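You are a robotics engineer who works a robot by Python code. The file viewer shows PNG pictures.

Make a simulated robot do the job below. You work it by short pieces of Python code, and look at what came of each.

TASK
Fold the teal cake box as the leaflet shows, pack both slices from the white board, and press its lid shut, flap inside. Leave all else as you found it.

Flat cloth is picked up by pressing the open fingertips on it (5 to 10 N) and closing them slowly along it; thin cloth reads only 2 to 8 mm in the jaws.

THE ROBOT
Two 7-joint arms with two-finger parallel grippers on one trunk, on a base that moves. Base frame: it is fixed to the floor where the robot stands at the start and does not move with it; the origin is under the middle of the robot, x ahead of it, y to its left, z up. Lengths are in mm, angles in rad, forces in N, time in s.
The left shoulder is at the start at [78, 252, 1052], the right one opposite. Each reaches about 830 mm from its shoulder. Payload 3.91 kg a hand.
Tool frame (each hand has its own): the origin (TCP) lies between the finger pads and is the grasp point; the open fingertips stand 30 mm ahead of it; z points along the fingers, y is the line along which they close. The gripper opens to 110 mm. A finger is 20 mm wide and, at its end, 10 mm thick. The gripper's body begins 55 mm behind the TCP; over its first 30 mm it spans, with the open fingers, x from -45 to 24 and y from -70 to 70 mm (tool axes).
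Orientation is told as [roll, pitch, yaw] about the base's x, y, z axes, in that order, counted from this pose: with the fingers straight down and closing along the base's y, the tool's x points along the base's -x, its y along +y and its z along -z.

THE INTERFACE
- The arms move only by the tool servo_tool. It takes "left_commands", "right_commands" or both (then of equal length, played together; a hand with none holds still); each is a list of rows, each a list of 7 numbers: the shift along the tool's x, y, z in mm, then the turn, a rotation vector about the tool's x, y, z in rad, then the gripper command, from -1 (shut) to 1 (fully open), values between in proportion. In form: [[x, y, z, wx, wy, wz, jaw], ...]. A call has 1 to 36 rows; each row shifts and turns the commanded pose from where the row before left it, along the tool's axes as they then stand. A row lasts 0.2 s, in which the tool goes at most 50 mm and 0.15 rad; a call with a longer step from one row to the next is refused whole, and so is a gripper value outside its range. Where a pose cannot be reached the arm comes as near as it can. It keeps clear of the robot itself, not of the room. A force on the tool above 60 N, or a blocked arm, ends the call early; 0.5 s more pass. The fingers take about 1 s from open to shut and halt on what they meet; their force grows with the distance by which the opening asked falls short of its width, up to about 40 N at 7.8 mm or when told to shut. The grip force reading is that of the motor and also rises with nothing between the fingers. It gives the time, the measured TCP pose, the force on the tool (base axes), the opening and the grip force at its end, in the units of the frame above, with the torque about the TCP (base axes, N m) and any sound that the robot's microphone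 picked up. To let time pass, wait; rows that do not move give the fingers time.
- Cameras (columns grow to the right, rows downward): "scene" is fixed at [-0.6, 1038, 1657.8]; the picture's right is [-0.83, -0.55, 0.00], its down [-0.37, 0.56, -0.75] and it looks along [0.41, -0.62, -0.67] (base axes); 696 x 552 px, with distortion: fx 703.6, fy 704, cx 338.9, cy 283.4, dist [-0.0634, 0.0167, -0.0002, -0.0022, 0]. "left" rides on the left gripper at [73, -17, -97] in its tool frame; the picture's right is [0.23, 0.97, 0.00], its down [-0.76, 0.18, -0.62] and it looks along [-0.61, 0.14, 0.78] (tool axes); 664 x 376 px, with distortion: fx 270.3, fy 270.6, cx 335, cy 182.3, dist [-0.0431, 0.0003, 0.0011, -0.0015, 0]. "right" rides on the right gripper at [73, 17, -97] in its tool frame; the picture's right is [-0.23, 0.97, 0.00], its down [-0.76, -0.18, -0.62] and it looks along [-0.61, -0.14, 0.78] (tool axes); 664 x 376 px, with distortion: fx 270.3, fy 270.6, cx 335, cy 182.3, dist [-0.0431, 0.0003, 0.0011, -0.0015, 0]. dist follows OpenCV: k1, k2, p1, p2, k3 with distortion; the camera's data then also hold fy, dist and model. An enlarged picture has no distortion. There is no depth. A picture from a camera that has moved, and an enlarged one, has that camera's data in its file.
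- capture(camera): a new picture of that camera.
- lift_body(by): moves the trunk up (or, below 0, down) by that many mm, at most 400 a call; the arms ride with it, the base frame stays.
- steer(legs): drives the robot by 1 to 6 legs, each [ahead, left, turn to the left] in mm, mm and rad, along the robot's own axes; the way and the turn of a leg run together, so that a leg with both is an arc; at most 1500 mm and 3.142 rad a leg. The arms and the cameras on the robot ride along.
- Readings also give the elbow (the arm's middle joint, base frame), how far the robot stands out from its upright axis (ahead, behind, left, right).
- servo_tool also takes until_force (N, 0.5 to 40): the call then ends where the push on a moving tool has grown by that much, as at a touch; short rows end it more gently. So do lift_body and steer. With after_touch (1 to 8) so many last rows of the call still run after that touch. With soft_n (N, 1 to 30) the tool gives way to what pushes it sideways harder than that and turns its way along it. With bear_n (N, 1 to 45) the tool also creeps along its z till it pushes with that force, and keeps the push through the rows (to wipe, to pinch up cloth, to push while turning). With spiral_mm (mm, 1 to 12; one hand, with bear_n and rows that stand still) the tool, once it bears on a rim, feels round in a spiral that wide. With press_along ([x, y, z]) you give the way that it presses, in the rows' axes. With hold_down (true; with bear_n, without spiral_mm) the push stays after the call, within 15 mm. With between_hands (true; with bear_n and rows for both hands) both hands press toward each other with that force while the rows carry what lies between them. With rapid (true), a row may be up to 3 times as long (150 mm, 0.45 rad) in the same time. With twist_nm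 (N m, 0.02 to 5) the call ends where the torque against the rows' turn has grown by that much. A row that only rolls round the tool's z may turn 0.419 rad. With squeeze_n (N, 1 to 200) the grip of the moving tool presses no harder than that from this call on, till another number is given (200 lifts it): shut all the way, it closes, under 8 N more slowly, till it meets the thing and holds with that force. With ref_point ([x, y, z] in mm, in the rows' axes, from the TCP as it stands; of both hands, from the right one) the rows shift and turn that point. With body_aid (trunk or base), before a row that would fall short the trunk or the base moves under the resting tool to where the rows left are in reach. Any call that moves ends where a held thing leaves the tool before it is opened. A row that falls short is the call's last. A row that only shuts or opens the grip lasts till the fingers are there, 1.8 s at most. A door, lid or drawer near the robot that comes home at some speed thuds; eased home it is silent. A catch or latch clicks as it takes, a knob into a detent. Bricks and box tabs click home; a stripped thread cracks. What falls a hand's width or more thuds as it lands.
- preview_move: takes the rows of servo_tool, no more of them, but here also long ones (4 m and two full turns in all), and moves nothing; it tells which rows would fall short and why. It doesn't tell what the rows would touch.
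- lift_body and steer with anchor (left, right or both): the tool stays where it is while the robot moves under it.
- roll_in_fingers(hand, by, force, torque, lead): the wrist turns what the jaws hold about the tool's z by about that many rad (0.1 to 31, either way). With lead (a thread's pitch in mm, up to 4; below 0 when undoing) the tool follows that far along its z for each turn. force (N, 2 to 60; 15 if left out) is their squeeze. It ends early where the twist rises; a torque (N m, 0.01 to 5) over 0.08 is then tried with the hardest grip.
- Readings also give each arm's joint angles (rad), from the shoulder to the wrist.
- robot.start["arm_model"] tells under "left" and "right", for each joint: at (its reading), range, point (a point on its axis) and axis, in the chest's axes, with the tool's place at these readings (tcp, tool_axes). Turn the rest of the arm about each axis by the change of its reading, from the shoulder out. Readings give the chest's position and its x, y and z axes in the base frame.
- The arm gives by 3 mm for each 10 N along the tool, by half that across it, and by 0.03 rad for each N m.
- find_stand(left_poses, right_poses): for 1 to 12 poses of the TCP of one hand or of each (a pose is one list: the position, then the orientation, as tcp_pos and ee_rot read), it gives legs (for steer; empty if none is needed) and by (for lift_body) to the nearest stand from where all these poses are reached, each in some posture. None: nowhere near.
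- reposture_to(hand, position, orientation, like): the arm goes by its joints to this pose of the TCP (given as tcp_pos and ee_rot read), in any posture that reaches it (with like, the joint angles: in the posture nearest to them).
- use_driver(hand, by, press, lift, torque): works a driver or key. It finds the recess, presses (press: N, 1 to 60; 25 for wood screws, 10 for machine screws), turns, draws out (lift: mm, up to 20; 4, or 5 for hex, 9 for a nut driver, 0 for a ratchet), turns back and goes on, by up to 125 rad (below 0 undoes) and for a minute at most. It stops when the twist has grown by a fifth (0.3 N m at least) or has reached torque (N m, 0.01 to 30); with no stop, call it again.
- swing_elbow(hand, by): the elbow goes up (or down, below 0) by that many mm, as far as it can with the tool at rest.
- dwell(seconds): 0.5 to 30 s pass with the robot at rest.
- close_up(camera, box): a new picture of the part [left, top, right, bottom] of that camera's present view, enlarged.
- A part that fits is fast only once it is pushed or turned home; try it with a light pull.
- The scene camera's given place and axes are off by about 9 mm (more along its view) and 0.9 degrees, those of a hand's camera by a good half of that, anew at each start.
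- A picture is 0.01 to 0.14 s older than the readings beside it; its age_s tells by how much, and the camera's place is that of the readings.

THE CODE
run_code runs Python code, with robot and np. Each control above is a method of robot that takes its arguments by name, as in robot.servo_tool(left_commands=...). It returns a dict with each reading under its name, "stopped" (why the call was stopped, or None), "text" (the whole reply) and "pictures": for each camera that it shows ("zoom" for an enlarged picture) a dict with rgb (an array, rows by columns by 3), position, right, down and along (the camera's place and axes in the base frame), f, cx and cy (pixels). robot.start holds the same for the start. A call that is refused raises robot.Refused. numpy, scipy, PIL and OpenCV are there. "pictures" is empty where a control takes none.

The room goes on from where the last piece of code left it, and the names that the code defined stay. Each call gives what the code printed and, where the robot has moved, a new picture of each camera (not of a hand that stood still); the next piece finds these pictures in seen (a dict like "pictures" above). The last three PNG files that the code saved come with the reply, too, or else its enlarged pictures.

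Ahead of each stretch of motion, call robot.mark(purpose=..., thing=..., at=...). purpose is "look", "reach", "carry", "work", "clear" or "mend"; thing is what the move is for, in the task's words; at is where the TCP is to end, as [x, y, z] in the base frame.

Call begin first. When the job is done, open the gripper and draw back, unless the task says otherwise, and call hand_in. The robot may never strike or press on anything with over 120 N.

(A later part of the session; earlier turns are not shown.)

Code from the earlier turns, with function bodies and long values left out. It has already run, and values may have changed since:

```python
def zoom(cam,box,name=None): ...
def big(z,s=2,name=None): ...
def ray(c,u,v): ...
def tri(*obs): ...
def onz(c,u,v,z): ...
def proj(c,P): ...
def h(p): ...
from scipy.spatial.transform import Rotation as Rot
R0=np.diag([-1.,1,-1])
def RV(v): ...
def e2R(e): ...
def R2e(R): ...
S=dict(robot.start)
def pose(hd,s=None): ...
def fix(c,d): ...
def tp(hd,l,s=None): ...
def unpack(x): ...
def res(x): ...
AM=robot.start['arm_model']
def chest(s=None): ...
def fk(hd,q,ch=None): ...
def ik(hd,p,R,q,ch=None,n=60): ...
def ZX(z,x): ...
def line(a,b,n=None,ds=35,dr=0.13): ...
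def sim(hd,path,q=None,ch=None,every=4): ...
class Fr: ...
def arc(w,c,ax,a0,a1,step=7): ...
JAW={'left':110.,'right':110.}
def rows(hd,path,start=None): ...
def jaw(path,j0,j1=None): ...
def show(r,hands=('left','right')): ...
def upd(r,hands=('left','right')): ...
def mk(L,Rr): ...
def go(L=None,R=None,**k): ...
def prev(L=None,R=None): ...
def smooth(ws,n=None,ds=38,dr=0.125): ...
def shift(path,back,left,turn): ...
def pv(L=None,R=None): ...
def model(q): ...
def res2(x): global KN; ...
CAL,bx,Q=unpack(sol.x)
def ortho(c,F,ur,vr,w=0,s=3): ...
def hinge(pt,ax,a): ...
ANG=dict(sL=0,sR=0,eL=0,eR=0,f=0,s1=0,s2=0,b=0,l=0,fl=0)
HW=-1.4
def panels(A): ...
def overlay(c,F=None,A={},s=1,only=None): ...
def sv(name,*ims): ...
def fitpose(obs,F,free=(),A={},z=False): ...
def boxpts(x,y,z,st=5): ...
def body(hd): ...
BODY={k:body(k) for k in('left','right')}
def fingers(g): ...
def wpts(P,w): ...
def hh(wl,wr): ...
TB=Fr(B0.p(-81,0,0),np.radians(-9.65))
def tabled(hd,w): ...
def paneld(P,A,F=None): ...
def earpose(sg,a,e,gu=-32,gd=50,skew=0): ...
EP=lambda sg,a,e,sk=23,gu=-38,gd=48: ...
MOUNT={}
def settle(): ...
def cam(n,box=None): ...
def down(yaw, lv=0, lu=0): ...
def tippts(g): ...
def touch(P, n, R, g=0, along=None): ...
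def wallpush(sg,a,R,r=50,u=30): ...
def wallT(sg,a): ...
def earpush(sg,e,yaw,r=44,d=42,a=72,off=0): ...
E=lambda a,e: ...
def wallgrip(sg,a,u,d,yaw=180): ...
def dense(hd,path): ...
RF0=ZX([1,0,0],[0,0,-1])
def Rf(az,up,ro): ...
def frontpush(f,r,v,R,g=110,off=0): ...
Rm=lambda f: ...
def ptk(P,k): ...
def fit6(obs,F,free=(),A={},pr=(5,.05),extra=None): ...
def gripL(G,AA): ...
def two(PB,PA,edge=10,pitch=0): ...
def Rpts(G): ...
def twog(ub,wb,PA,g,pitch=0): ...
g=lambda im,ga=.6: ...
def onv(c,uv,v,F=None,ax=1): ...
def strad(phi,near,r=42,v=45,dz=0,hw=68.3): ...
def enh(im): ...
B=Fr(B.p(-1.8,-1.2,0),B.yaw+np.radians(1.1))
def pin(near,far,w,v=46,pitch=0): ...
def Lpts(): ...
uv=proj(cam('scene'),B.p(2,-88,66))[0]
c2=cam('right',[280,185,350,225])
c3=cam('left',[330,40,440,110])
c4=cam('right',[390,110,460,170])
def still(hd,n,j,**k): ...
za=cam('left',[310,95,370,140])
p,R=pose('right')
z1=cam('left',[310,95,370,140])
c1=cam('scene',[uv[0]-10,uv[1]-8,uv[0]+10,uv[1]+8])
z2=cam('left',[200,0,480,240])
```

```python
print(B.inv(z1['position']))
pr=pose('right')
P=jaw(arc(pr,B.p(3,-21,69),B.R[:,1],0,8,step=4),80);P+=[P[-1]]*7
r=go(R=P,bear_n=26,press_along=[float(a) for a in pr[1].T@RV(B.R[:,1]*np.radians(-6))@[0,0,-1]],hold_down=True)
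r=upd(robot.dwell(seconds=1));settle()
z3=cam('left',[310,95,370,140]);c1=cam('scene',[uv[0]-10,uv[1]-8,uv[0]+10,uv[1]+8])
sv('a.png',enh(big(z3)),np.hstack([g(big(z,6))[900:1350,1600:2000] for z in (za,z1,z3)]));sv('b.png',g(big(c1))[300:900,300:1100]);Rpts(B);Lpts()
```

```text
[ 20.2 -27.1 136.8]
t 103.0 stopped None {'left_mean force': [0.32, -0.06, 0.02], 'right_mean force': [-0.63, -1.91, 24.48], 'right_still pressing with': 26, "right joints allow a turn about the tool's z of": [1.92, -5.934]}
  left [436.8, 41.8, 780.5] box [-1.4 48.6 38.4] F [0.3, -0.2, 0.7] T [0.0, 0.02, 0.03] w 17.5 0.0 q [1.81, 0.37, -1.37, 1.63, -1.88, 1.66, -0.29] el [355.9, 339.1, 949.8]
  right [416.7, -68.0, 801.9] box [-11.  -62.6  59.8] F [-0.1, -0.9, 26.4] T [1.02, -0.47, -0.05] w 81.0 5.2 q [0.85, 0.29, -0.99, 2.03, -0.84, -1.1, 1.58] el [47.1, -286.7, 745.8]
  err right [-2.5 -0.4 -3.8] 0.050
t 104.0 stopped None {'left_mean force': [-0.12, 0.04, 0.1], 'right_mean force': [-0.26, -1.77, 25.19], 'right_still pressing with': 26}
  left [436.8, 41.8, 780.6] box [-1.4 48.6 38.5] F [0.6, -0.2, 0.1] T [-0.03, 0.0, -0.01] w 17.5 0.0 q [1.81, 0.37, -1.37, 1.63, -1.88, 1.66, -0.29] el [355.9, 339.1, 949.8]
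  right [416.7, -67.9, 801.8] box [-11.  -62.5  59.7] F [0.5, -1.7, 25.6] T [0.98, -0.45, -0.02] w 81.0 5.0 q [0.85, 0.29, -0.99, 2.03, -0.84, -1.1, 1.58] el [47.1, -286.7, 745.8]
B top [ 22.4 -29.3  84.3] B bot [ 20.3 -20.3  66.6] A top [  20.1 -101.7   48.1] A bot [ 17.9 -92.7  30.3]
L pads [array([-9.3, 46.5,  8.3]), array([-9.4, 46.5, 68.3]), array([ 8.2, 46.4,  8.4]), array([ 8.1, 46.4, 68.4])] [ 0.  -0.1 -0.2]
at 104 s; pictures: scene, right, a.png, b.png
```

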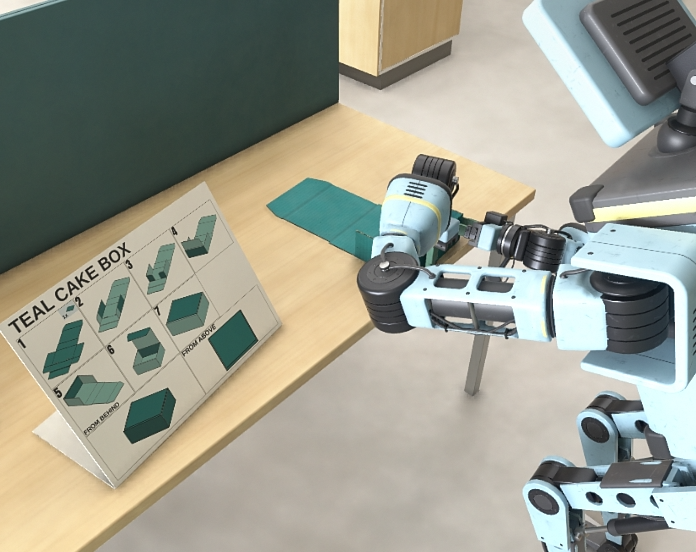

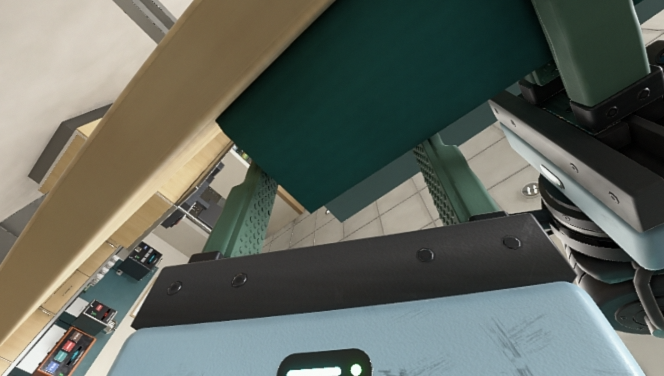

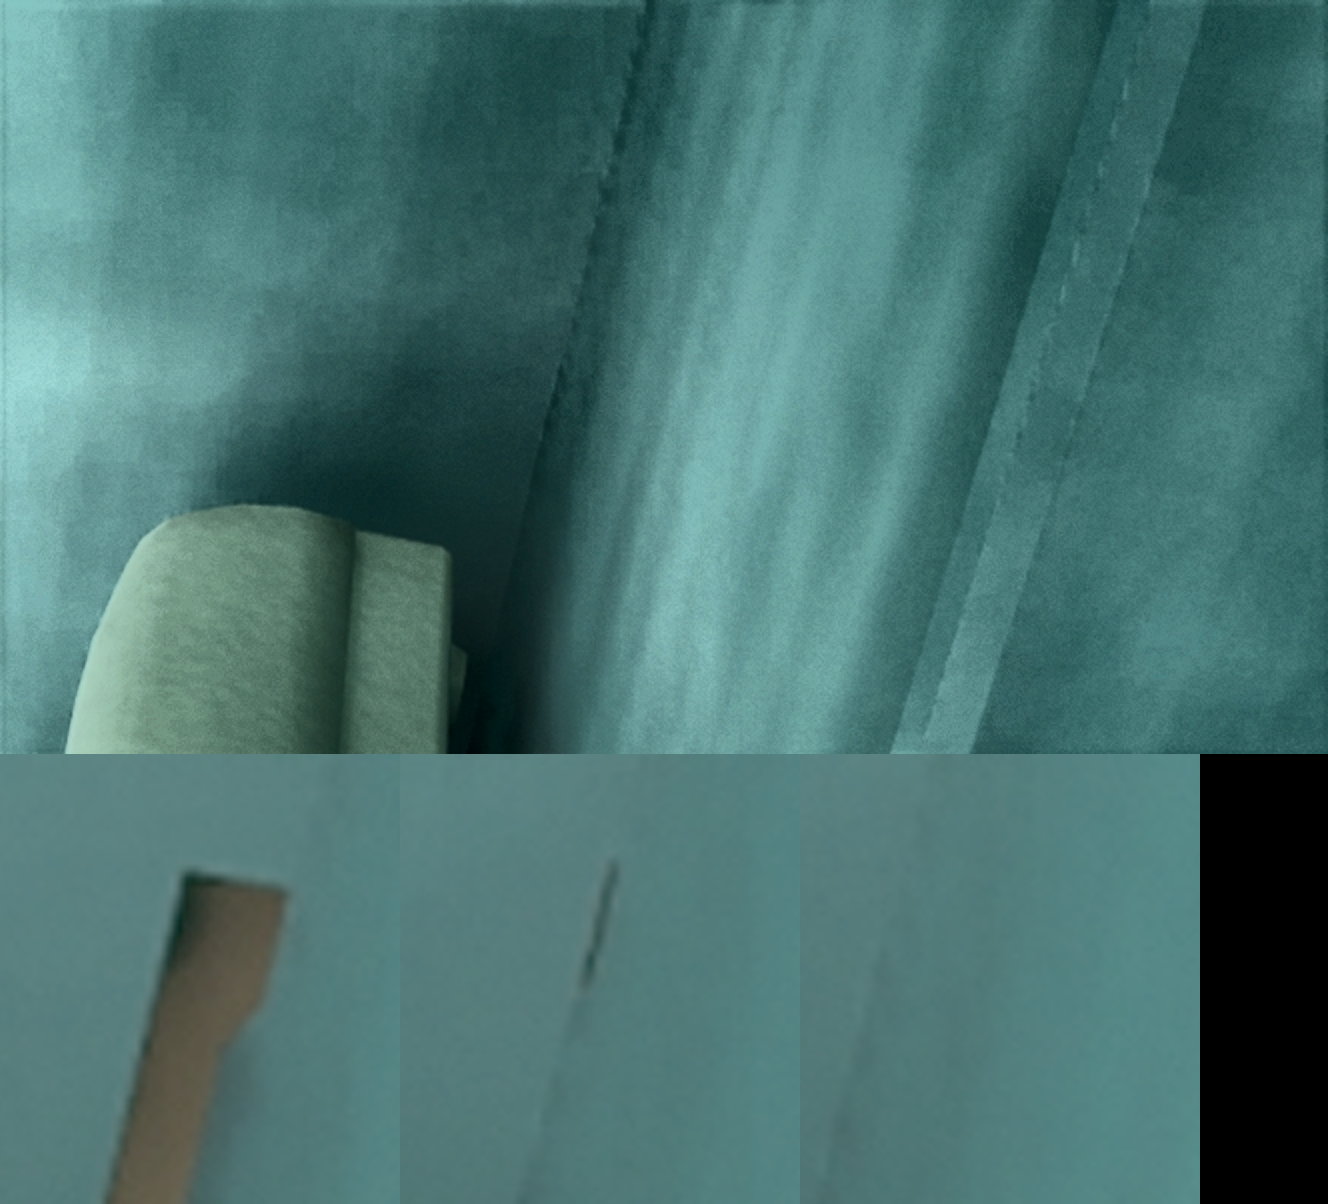

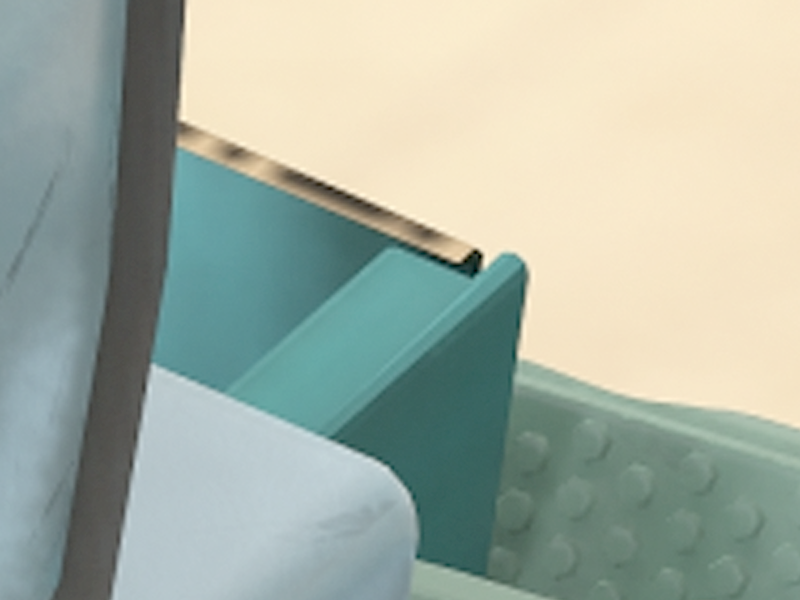

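```python
r=still('left',5,0,squeeze_n=20);print([l for l in r['text'].split('\n') if not l.startswith(('left','right','chest','clock','robot','trunk','stands'))])
z4=cam('left',[310,95,370,140])
p,R=pose('right')
r=still('right',7,80,bear_n=1,press_along=[float(a) for a in R.T@[0,0,-1]]);settle()
z3=cam('left',[310,95,370,140]);c1=cam('scene',[uv[0]-10,uv[1]-8,uv[0]+10,uv[1]+8])
sv('a.png',np.hstack([g(big(z,6))[900:1350,1600:2000] for z in (za,z4,z3)]),g(big(c1))[300:900,300:1100]);Rpts(B);Lpts()
```

```text
t 105.8 stopped None {'left_mean force': [2.75, -0.71, 0.11], 'right_mean force': [-0.76, -1.74, 25.33], 'right_still pressing with': 26, "left joints allow a turn about the tool's z of": [2.618, -3.491]}
  left [437.8, 39.6, 782.0] box [-0.2 46.5 39.9] F [3.1, -0.5, -0.2] T [0.14, -0.06, 0.02] w 9.2 19.1 q [1.81, 0.37, -1.37, 1.63, -1.87, 1.66, -0.29] el [354.3, 334.0, 953.9]
  right [416.6, -67.9, 801.8] box [-11.1 -62.5  59.7] F [-1.0, -1.3, 25.2] T [0.99, -0.42, 0.0] w 80.7 4.2 q [0.85, 0.29, -0.99, 2.03, -0.84, -1.1, 1.58] el [45.9, -290.9, 744.4]
[]
t 107.6 stopped None {'left_mean force': [0.92, -0.46, 1.78], 'right_mean force': [-0.54, -0.02, 6.19], "right joints allow a turn about the tool's z of": [1.92, -5.934]}
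  left [437.8, 39.6, 782.0] box [-0.2 46.5 39.9] F [0.0, -0.5, 2.5] T [0.1, -0.15, 0.01] w 9.2 19.8 q [1.81, 0.37, -1.37, 1.63, -1.87, 1.66, -0.28] el [354.3, 334.0, 953.9]
  right [418.3, -67.7, 804.3] box [ -9.5 -62.1  62.2] F [1.1, 0.3, 1.9] T [0.03, -0.03, -0.06] w 79.7 0.4 q [0.86, 0.28, -0.99, 2.05, -0.79, -1.14, 1.51] el [50.5, -287.6, 742.8]
B top [ 24.7 -29.1  84.6] B bot [ 22.  -20.8  66.6] A top [  21.4 -101.6   51.7] A bot [ 18.7 -93.3  33.7]
L pads [array([-4.2, 47.6, 11.2]), array([-4. , 47.3, 71.2]), array([ 5. , 47.6, 11.1]), array([ 5.2, 47.3, 71.1])] [0.3 0.1 0.1]
at 108 s; pictures: scene, right, left, a.png
```

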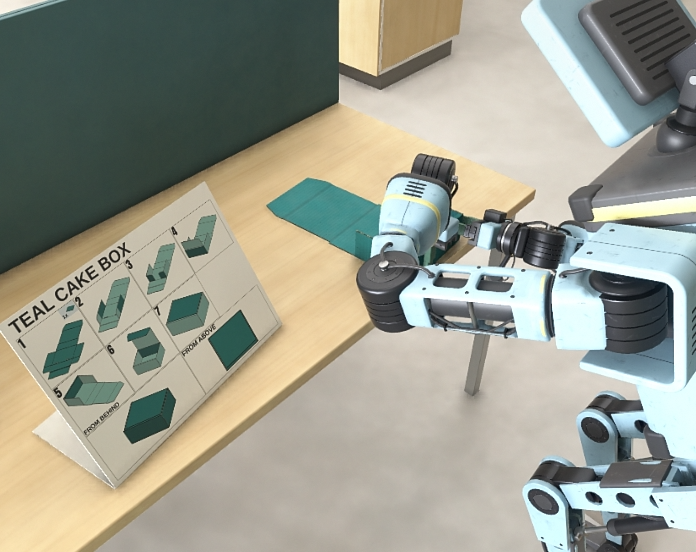

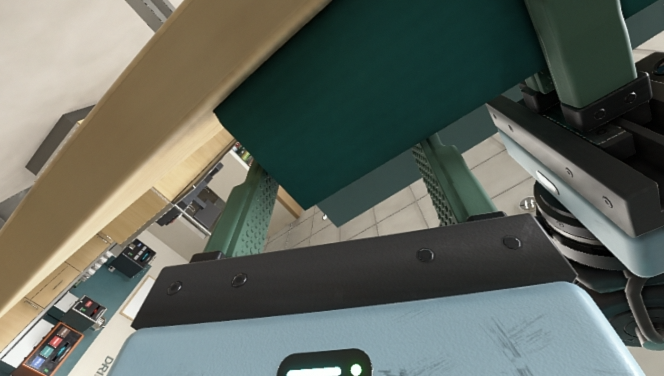

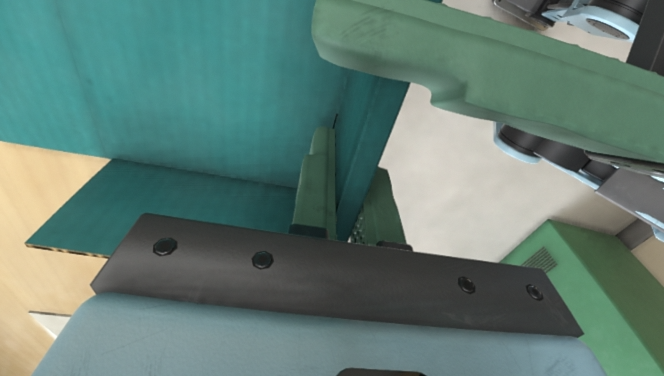

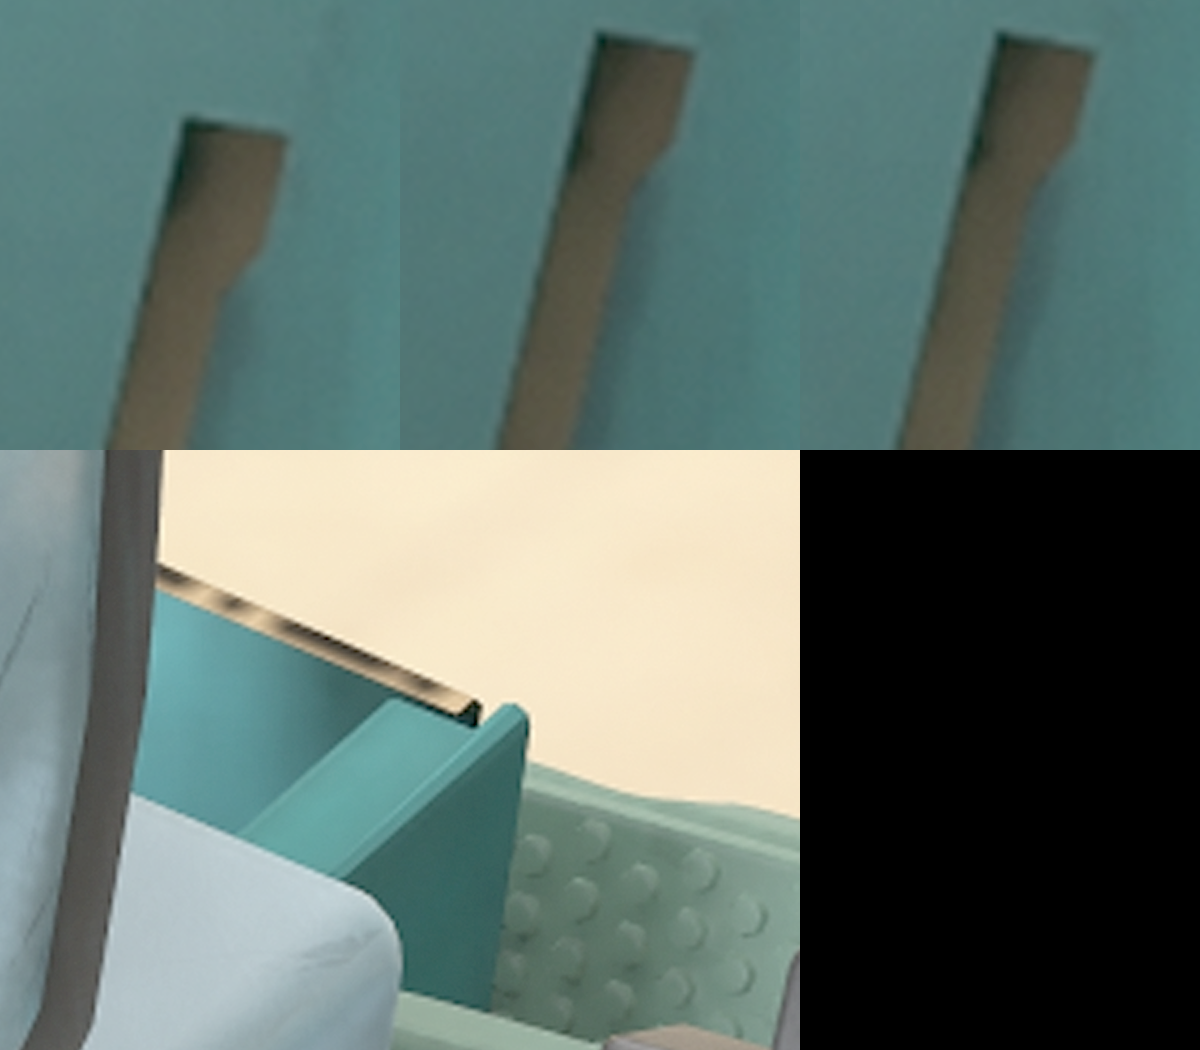

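```python
def hear(r):
    x=[l for l in r['text'].split('\n') if l and not l.startswith(('left','right','chest','clock','robot x','trunk','stands','taken'))]
    if x: print('  >>',x)
    return r
_z=zoom
def zoom(cam,box,name=None):
    r=robot.close_up(camera=cam,box=[int(b) for b in box])
    if any(w in r['text'] for w in('click','sound','heard','thud')): print(r['text'])
    return r['pictures']['zoom']
def settle():
    for hd in('left','right'):
        c=hear(robot.capture(camera=hd))['pictures'][hd];R=Rot.from_matrix(np.stack([c['right'],c['down'],c['along']],1)@MOUNT[hd][1].T).as_matrix()
        S[hd+'_tcp_pos']=list(c['position']-R@MOUNT[hd][0]);S[hd+'_ee_rot']=list(R2e(R))
c=cam('scene',[260,170,380,262]);sv('a.png',big(c,2))
zz=cam('left',[0,135,130,270]);sv('b.png',big(zz,2),big(zoom('scene',[160,285,270,380]),1))
```

```text
at 108 s; pictures: a.png, b.png
```

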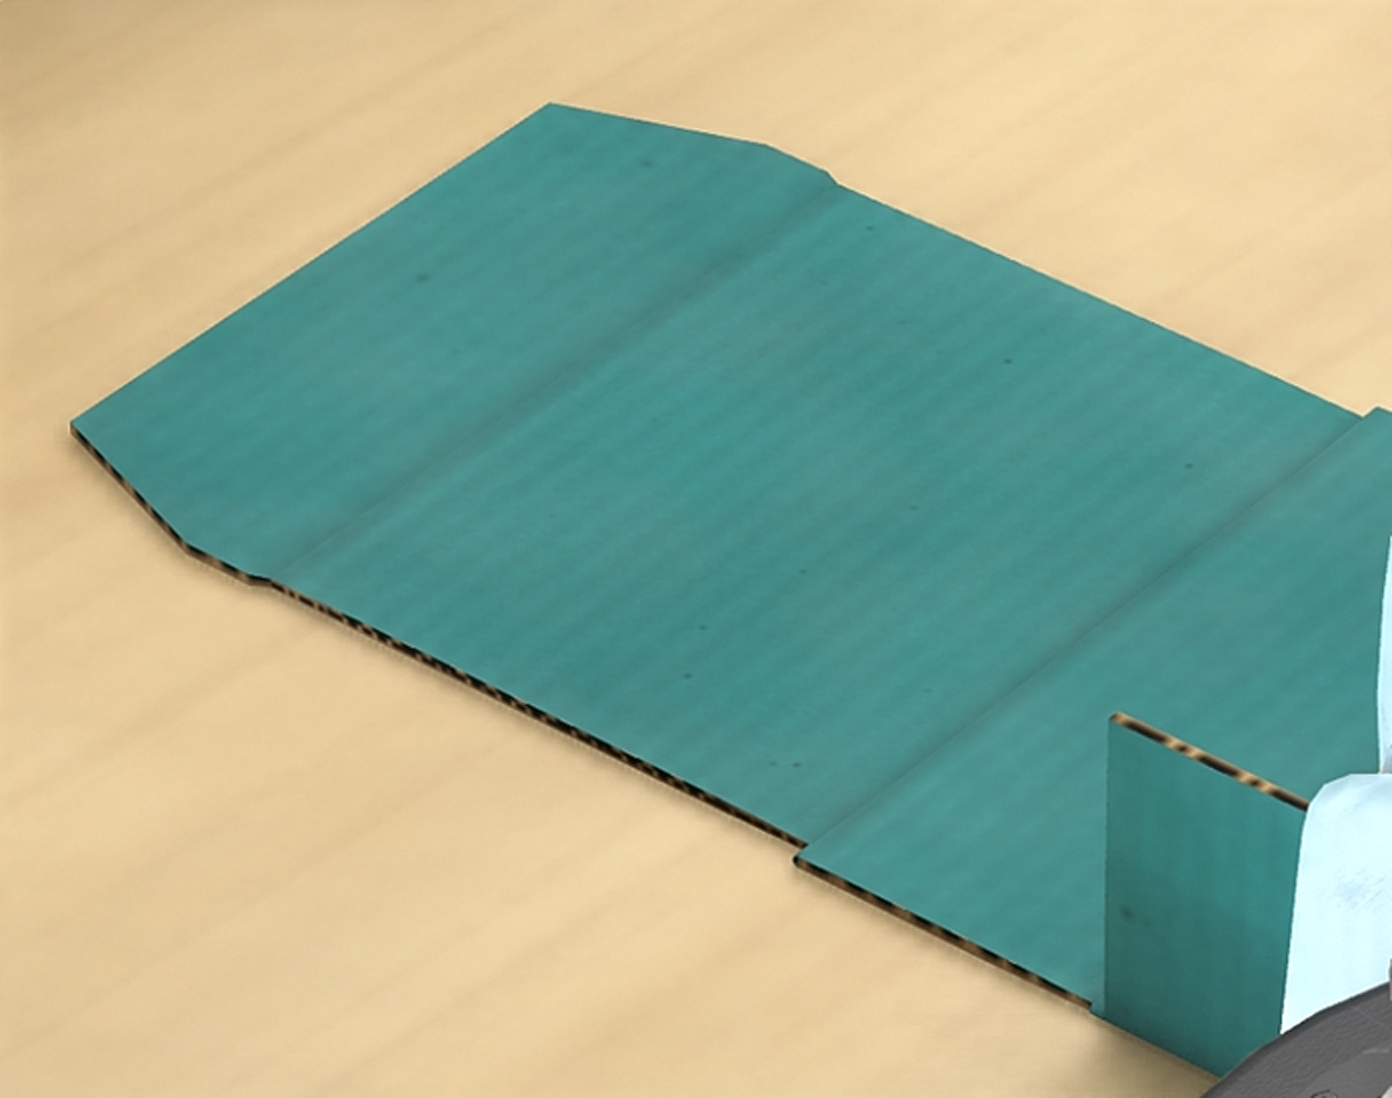

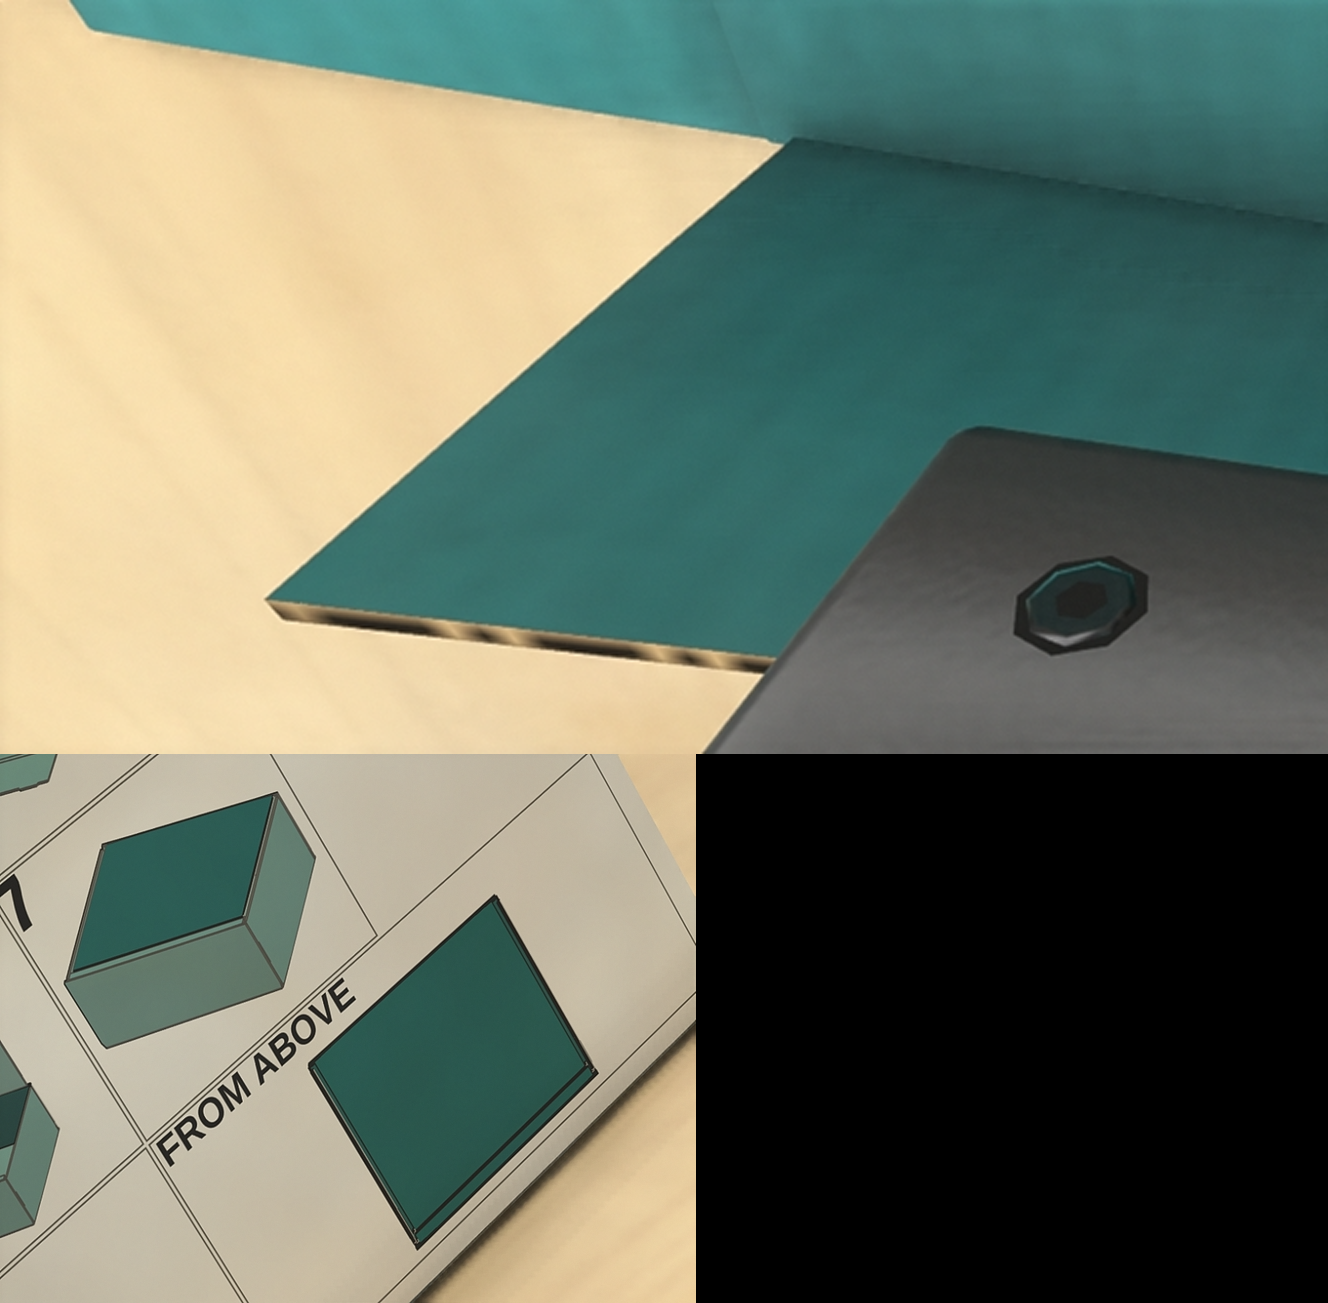

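```python
import time
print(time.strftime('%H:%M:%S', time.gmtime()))
cs=cam('scene'); cl=cam('left'); cr=cam('right')
sv('a', big(cs,2)); sv('b', g(big(cl,2))); sv('c', g(big(cr,2)))
print(S.keys())
print(pose('left'),pose('right'))
```

```text
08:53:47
Traceback (most recent call last):
  File "code73", line 4, in <module>
    sv('a', big(cs,2)); sv('b', g(big(cl,2))); sv('c', g(big(cr,2)))
    ~~^^^^^^^^^^^^^^^^
  File "code18", line 36, in sv
    w=max(i.shape[1] for i in ims);Image.fromarray(np.vstack([np.pad(i,((0,0),(0,w-i.shape[1]),(0,0))) for i in ims])).save(name)
                                   ~~~~~~~~~~~~~~~~~~~~~~~~~~~~~~~~~~~~~~~~~~~~~~~~~~~~~~~~~~~~~~~~~~~~~~~~~~~~~~~~~~~~~~~~^^^^^^
ValueError: unknown file extension:
at 108 s; pictures: none, as the robot has not moved
```

```python
sv('a.png', big(cs,2)); sv('b.png', g(big(cl,2))); sv('c.png', g(big(cr,2)))
print(S.keys())
print(pose('left'),pose('right'))
```

```text
dict_keys(['stopped', 'text', 'clock', 'left_tcp_pos', 'left_ee_rot', 'left_force', 'left_wrist_torque', 'left_gripper_width', 'left_finger_force', 'left_joint angles', 'left_elbow', 'right_tcp_pos', 'right_ee_rot', 'right_force', 'right_wrist_torque', 'right_gripper_width', 'right_finger_force', 'right_joint angles', 'right_elbow', 'trunk travel left (down, up)', 'robot x, y, heading', 'stands out', 'chest position', 'chest axes', 'pictures', 'arm_model', "left joints allow a turn about the tool's z of", "right joints allow a turn about the tool's z of", 'stopped in row 9 (left hand)', 'left_still pressing with', 'stopped in row 17 (right hand)', 'left_mean force', 'right_mean force', 'stopped in row 4 (right hand)', 'right_still pressing with', 'stopped in row 12 (left hand)'])
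(array([438.5,  40.5, 783.3]), array([[-0.1, -1. , -0. ],
       [-1. ,  0.1,  0. ],
       [-0. ,  0. , -1. ]])) (array([419.8, -67.4, 805.4]), array([[-0.1,  0.1,  1. ],
       [ 0.4,  0.9, -0.1],
       [-0.9,  0.4, -0.1]]))
at 108 s; pictures: a.png, b.png, c.png
```

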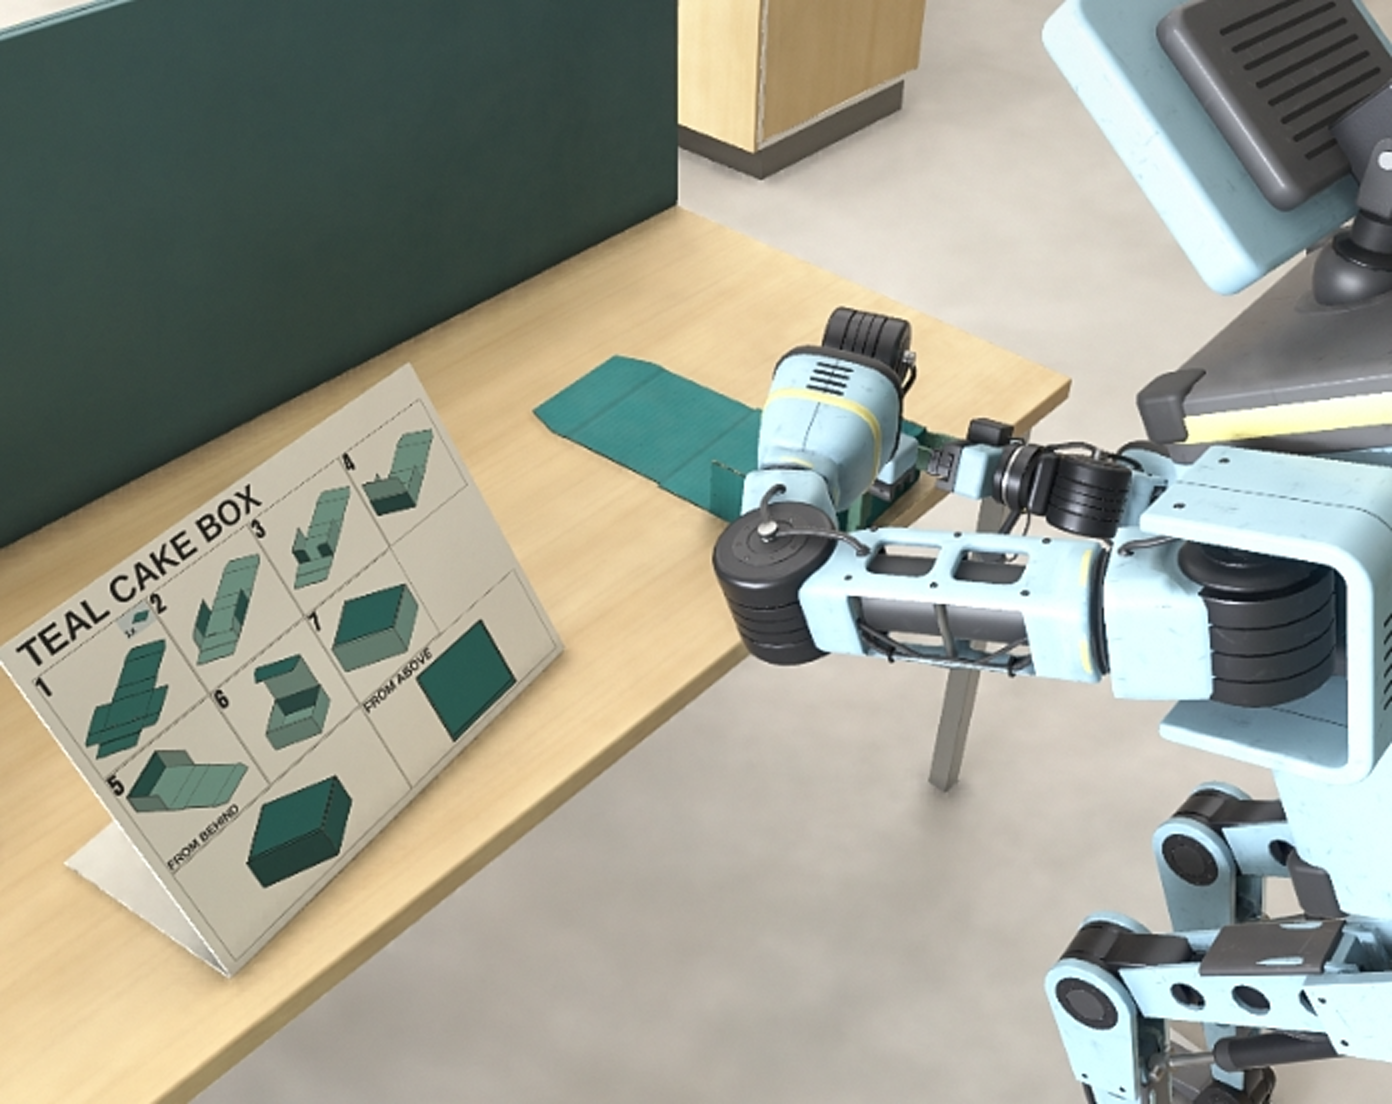

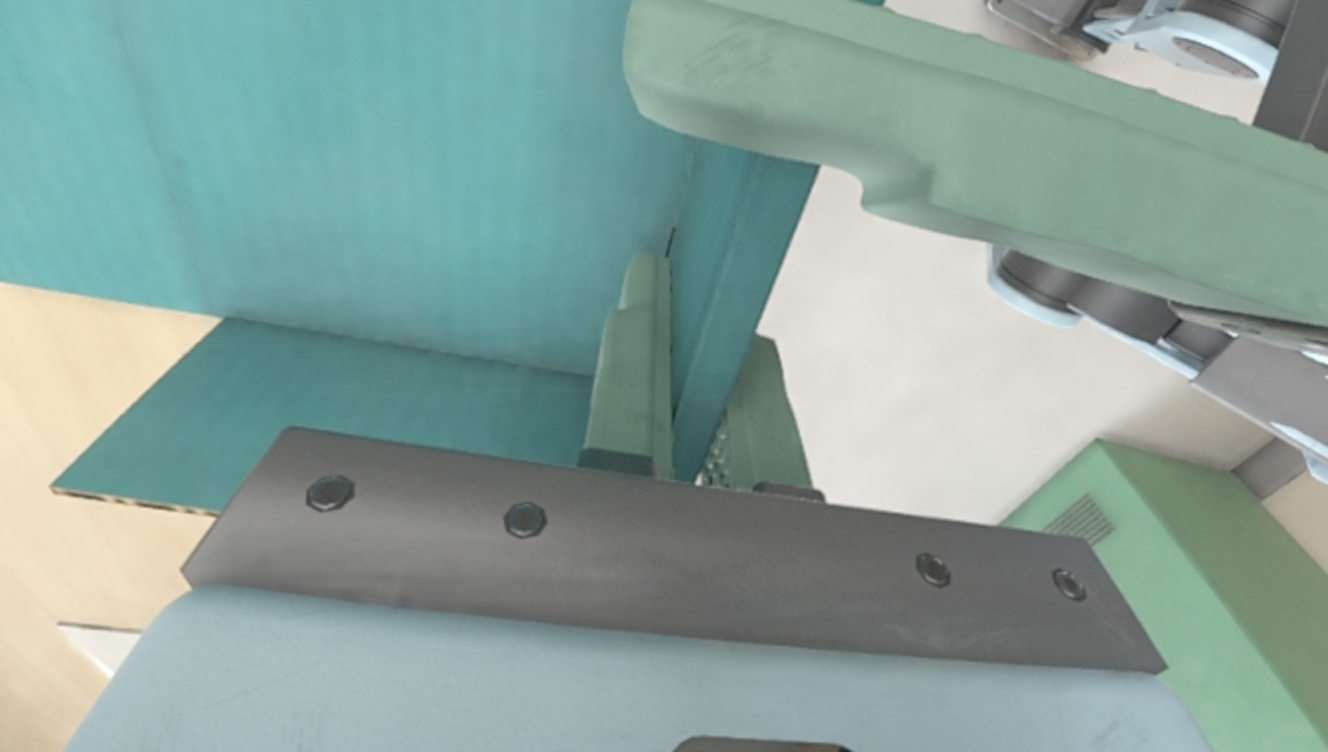

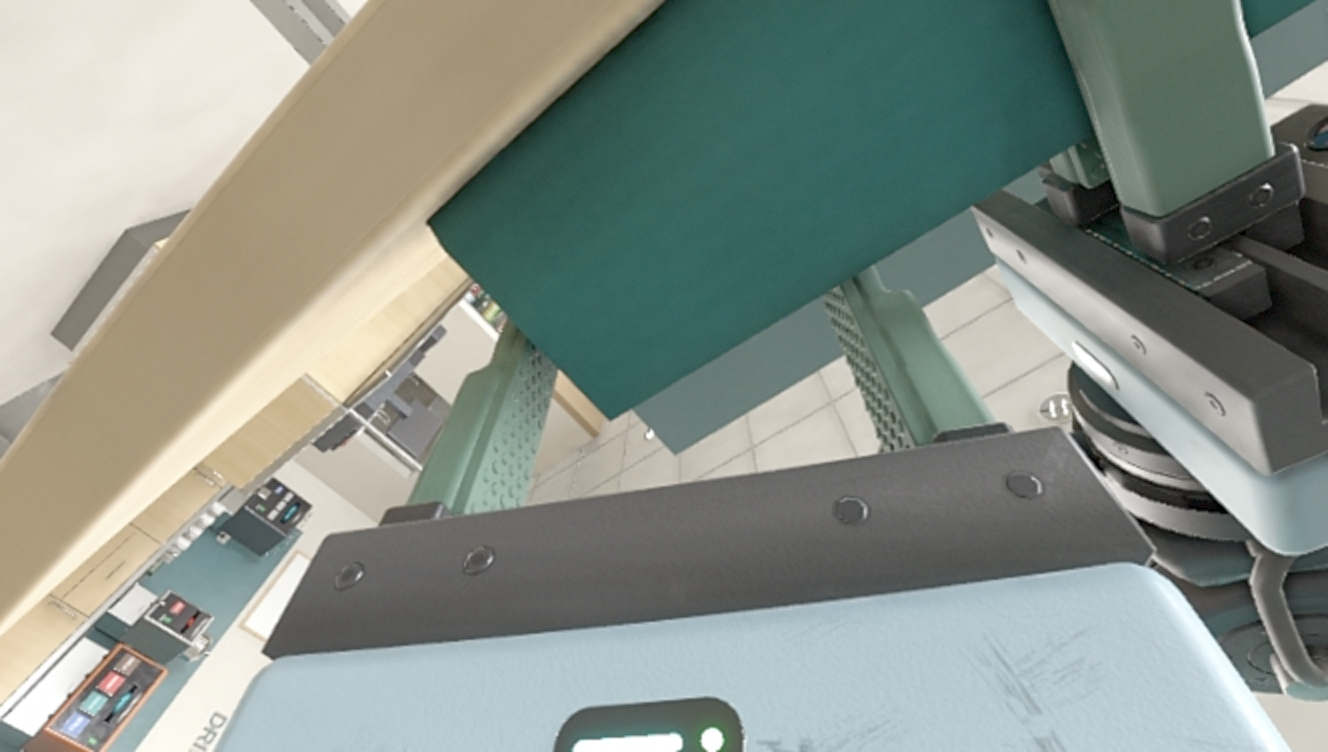

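```python
for nm,px in [('tip',(71,422)),('tip',(549,102)),('sh',(186,543)),('sh',(250,575)),('sh',(765,144)),('sh',(828,172)),('lid',(272,578)),('lid',(836,182)),('lid',(806,845)),('lid',(1363,416)),('bw',(795,856)),('bw',(1377,407))]:
    P=onz(c,*h(px),742.1); print(nm,np.round(B.inv(P),1))
z1=cam('scene',[95,275,225,385]); sv('a.png',big(z1,2))
z2=cam('scene',[110,295,290,450]); sv('b.png',big(z2,2))
```

```text
tip [405.2  71.    0. ]
tip [404.3 -74.3   0. ]
sh [360.8  87.    0. ]
sh [344.3  87.2   0. ]
sh [359.5 -89.6   0. ]
sh [343.  -89.6   0. ]
lid [340.3  85.3  -0. ]
lid [339.4 -87.7  -0. ]
lid [208.8  86.8  -0. ]
lid [207.2 -87.2   0. ]
bw [208.4  90.6   0. ]
bw [206.8 -91.4  -0. ]
at 108 s; pictures: a.png, b.png
```

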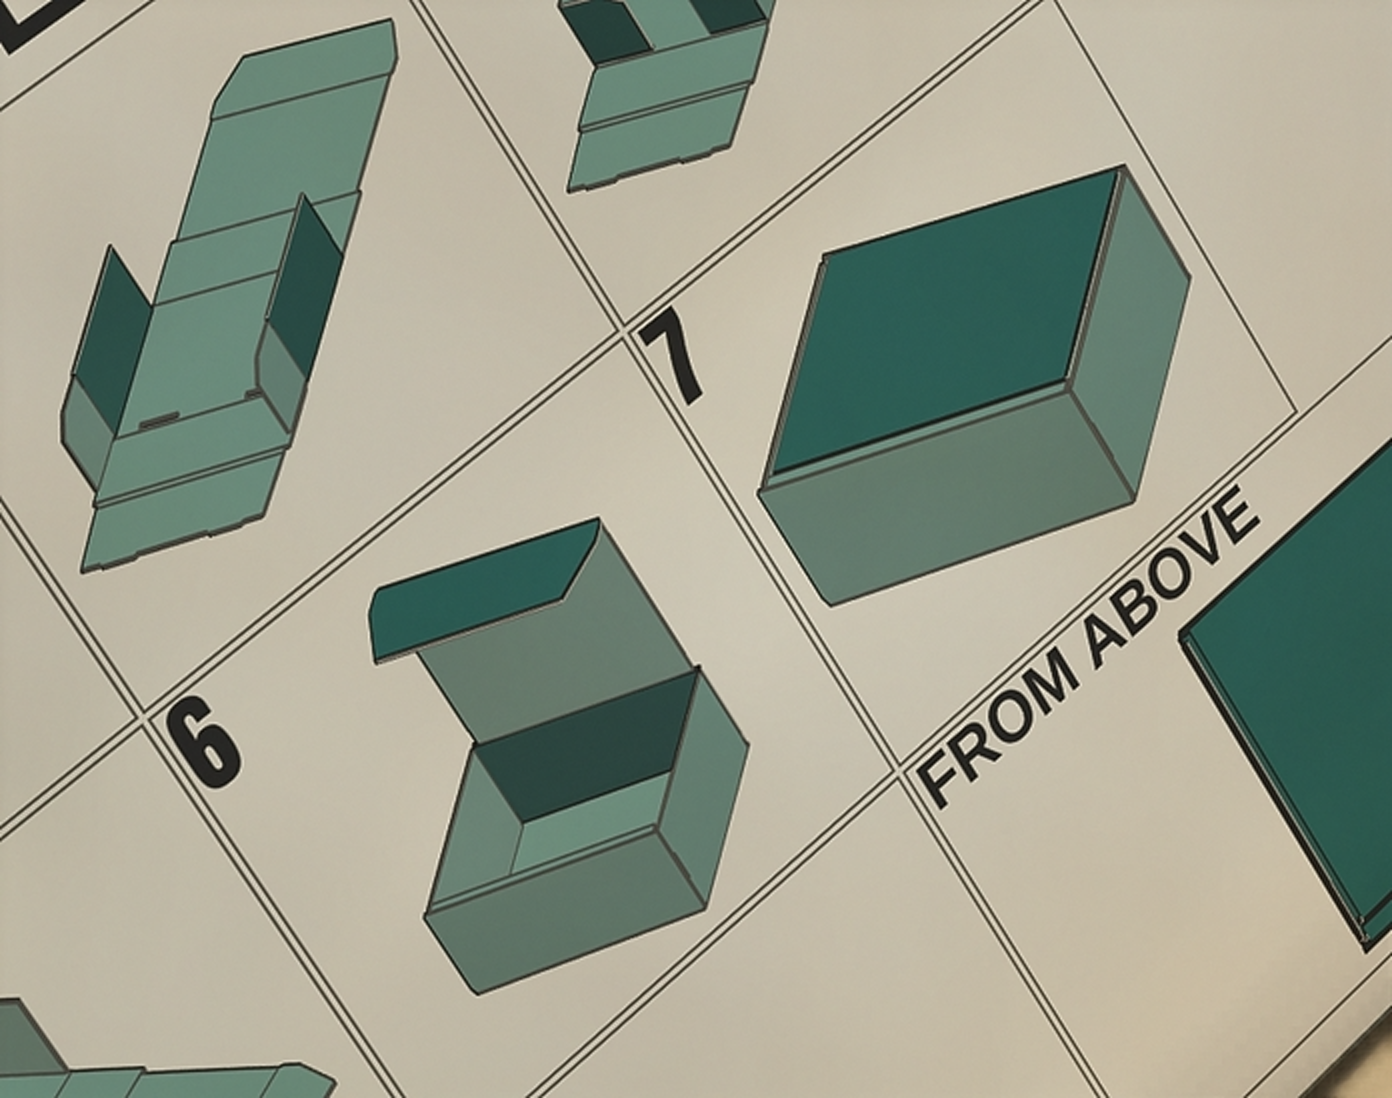

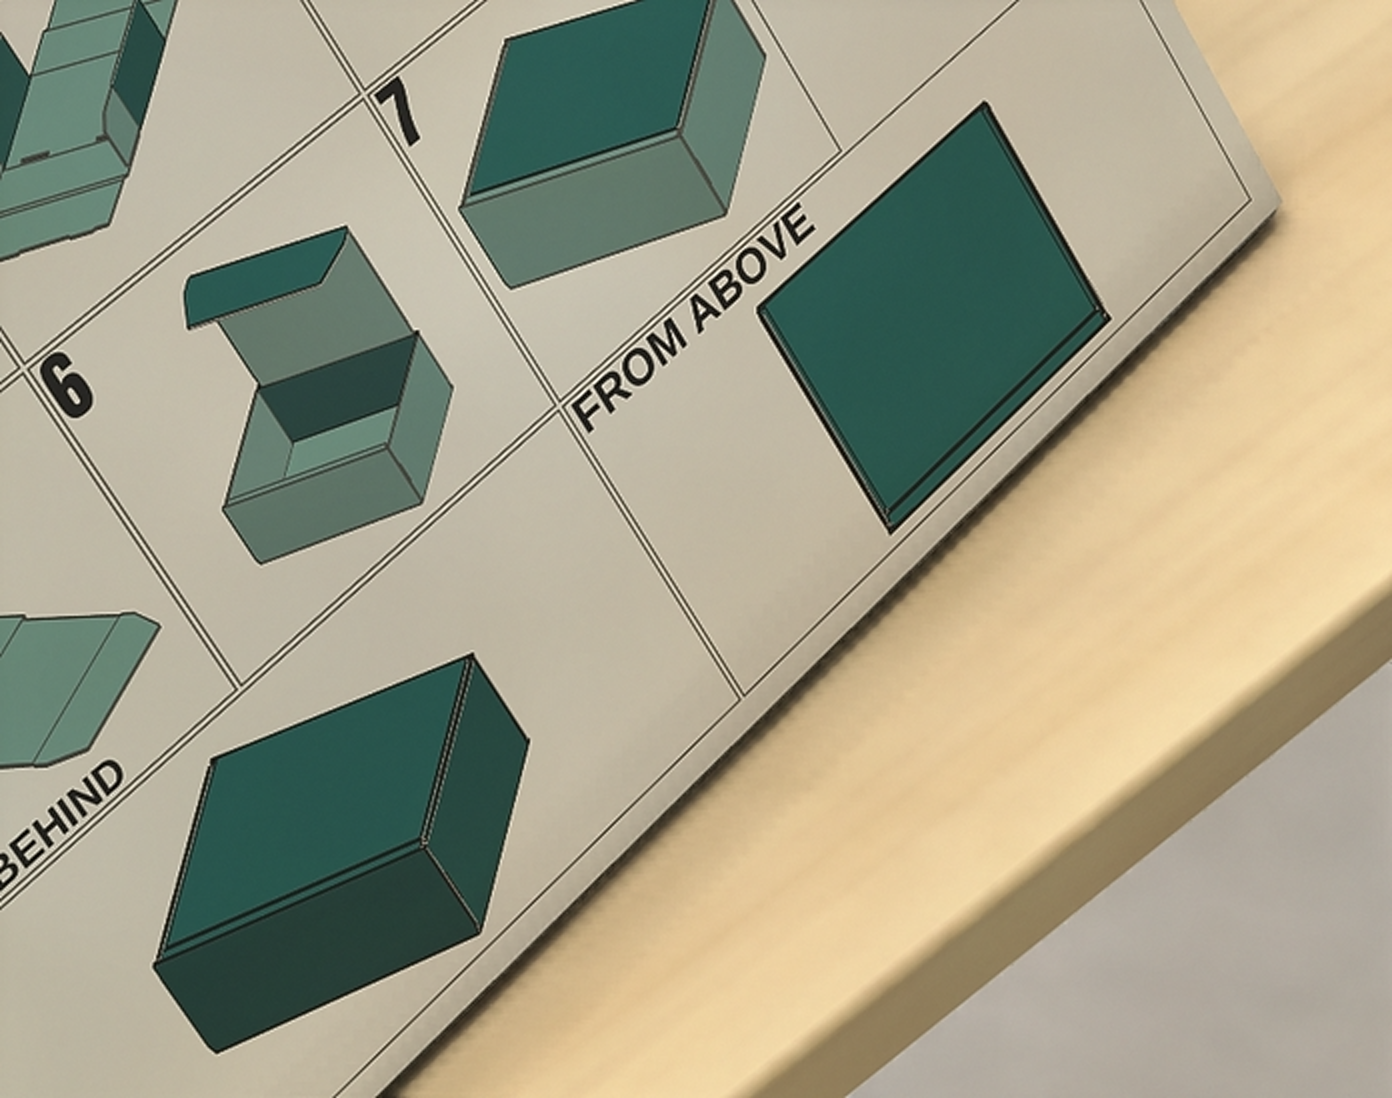

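```python
print(ANG,HW,RF0,R0,CAL,B.o,B.yaw,TB.o,TB.yaw)
for hd in('left','right'): print(hd,BODY[hd].min(0),BODY[hd].max(0),np.array(AM[hd]['range']).round(2).tolist())
print(S['stands out'],S['robot x, y, heading'],S['chest position'])
```

```text
{'sL': 0, 'sR': 0, 'eL': 0, 'eR': 0, 'f': 0, 's1': 0, 's2': 0, 'b': 0, 'l': 0, 'fl': 0} -1.4 [[ 0. -0.  1.]
 [ 0.  1.  0.]
 [-1.  0.  0.]] [[-1.  0.  0.]
 [ 0.  1.  0.]
 [ 0.  0. -1.]] {'left': array([-3.2, -1.5, -2.4, -0. , -0. ,  0. ]), 'right': array([ -1.2,  -2.6, -11.9,   0. ,  -0. ,   0. ]), 'scene': array([ -7.2,  -6.2, -10.4,   0. ,   0. ,   0. ])} [433.6  -6.7 742.1] -0.0942477796076938 [416.5  -2.3 738.5] -0.1684242728174528
left [ -51.7  -70.  -235. ] [100.  70. -55.] [[-1.15, 2.97], [-0.4, 2.57], [-2.57, 2.57], [0.03, 2.51], [-2.86, 2.86], [-2.01, 2.01], [-3.0, 3.0]]
right [ -51.7  -70.  -235. ] [100.  70. -55.] [[-1.15, 2.97], [-0.4, 2.57], [-2.57, 2.57], [0.03, 2.51], [-2.86, 2.86], [-2.01, 2.01], [-3.0, 3.0]]
[574.0, 313.0, 412.0, 391.0] [-80.6, 57.0, -0.162] [-21.8, 48.4, 1063.9]
at 108 s; pictures: none, as the robot has not moved
```

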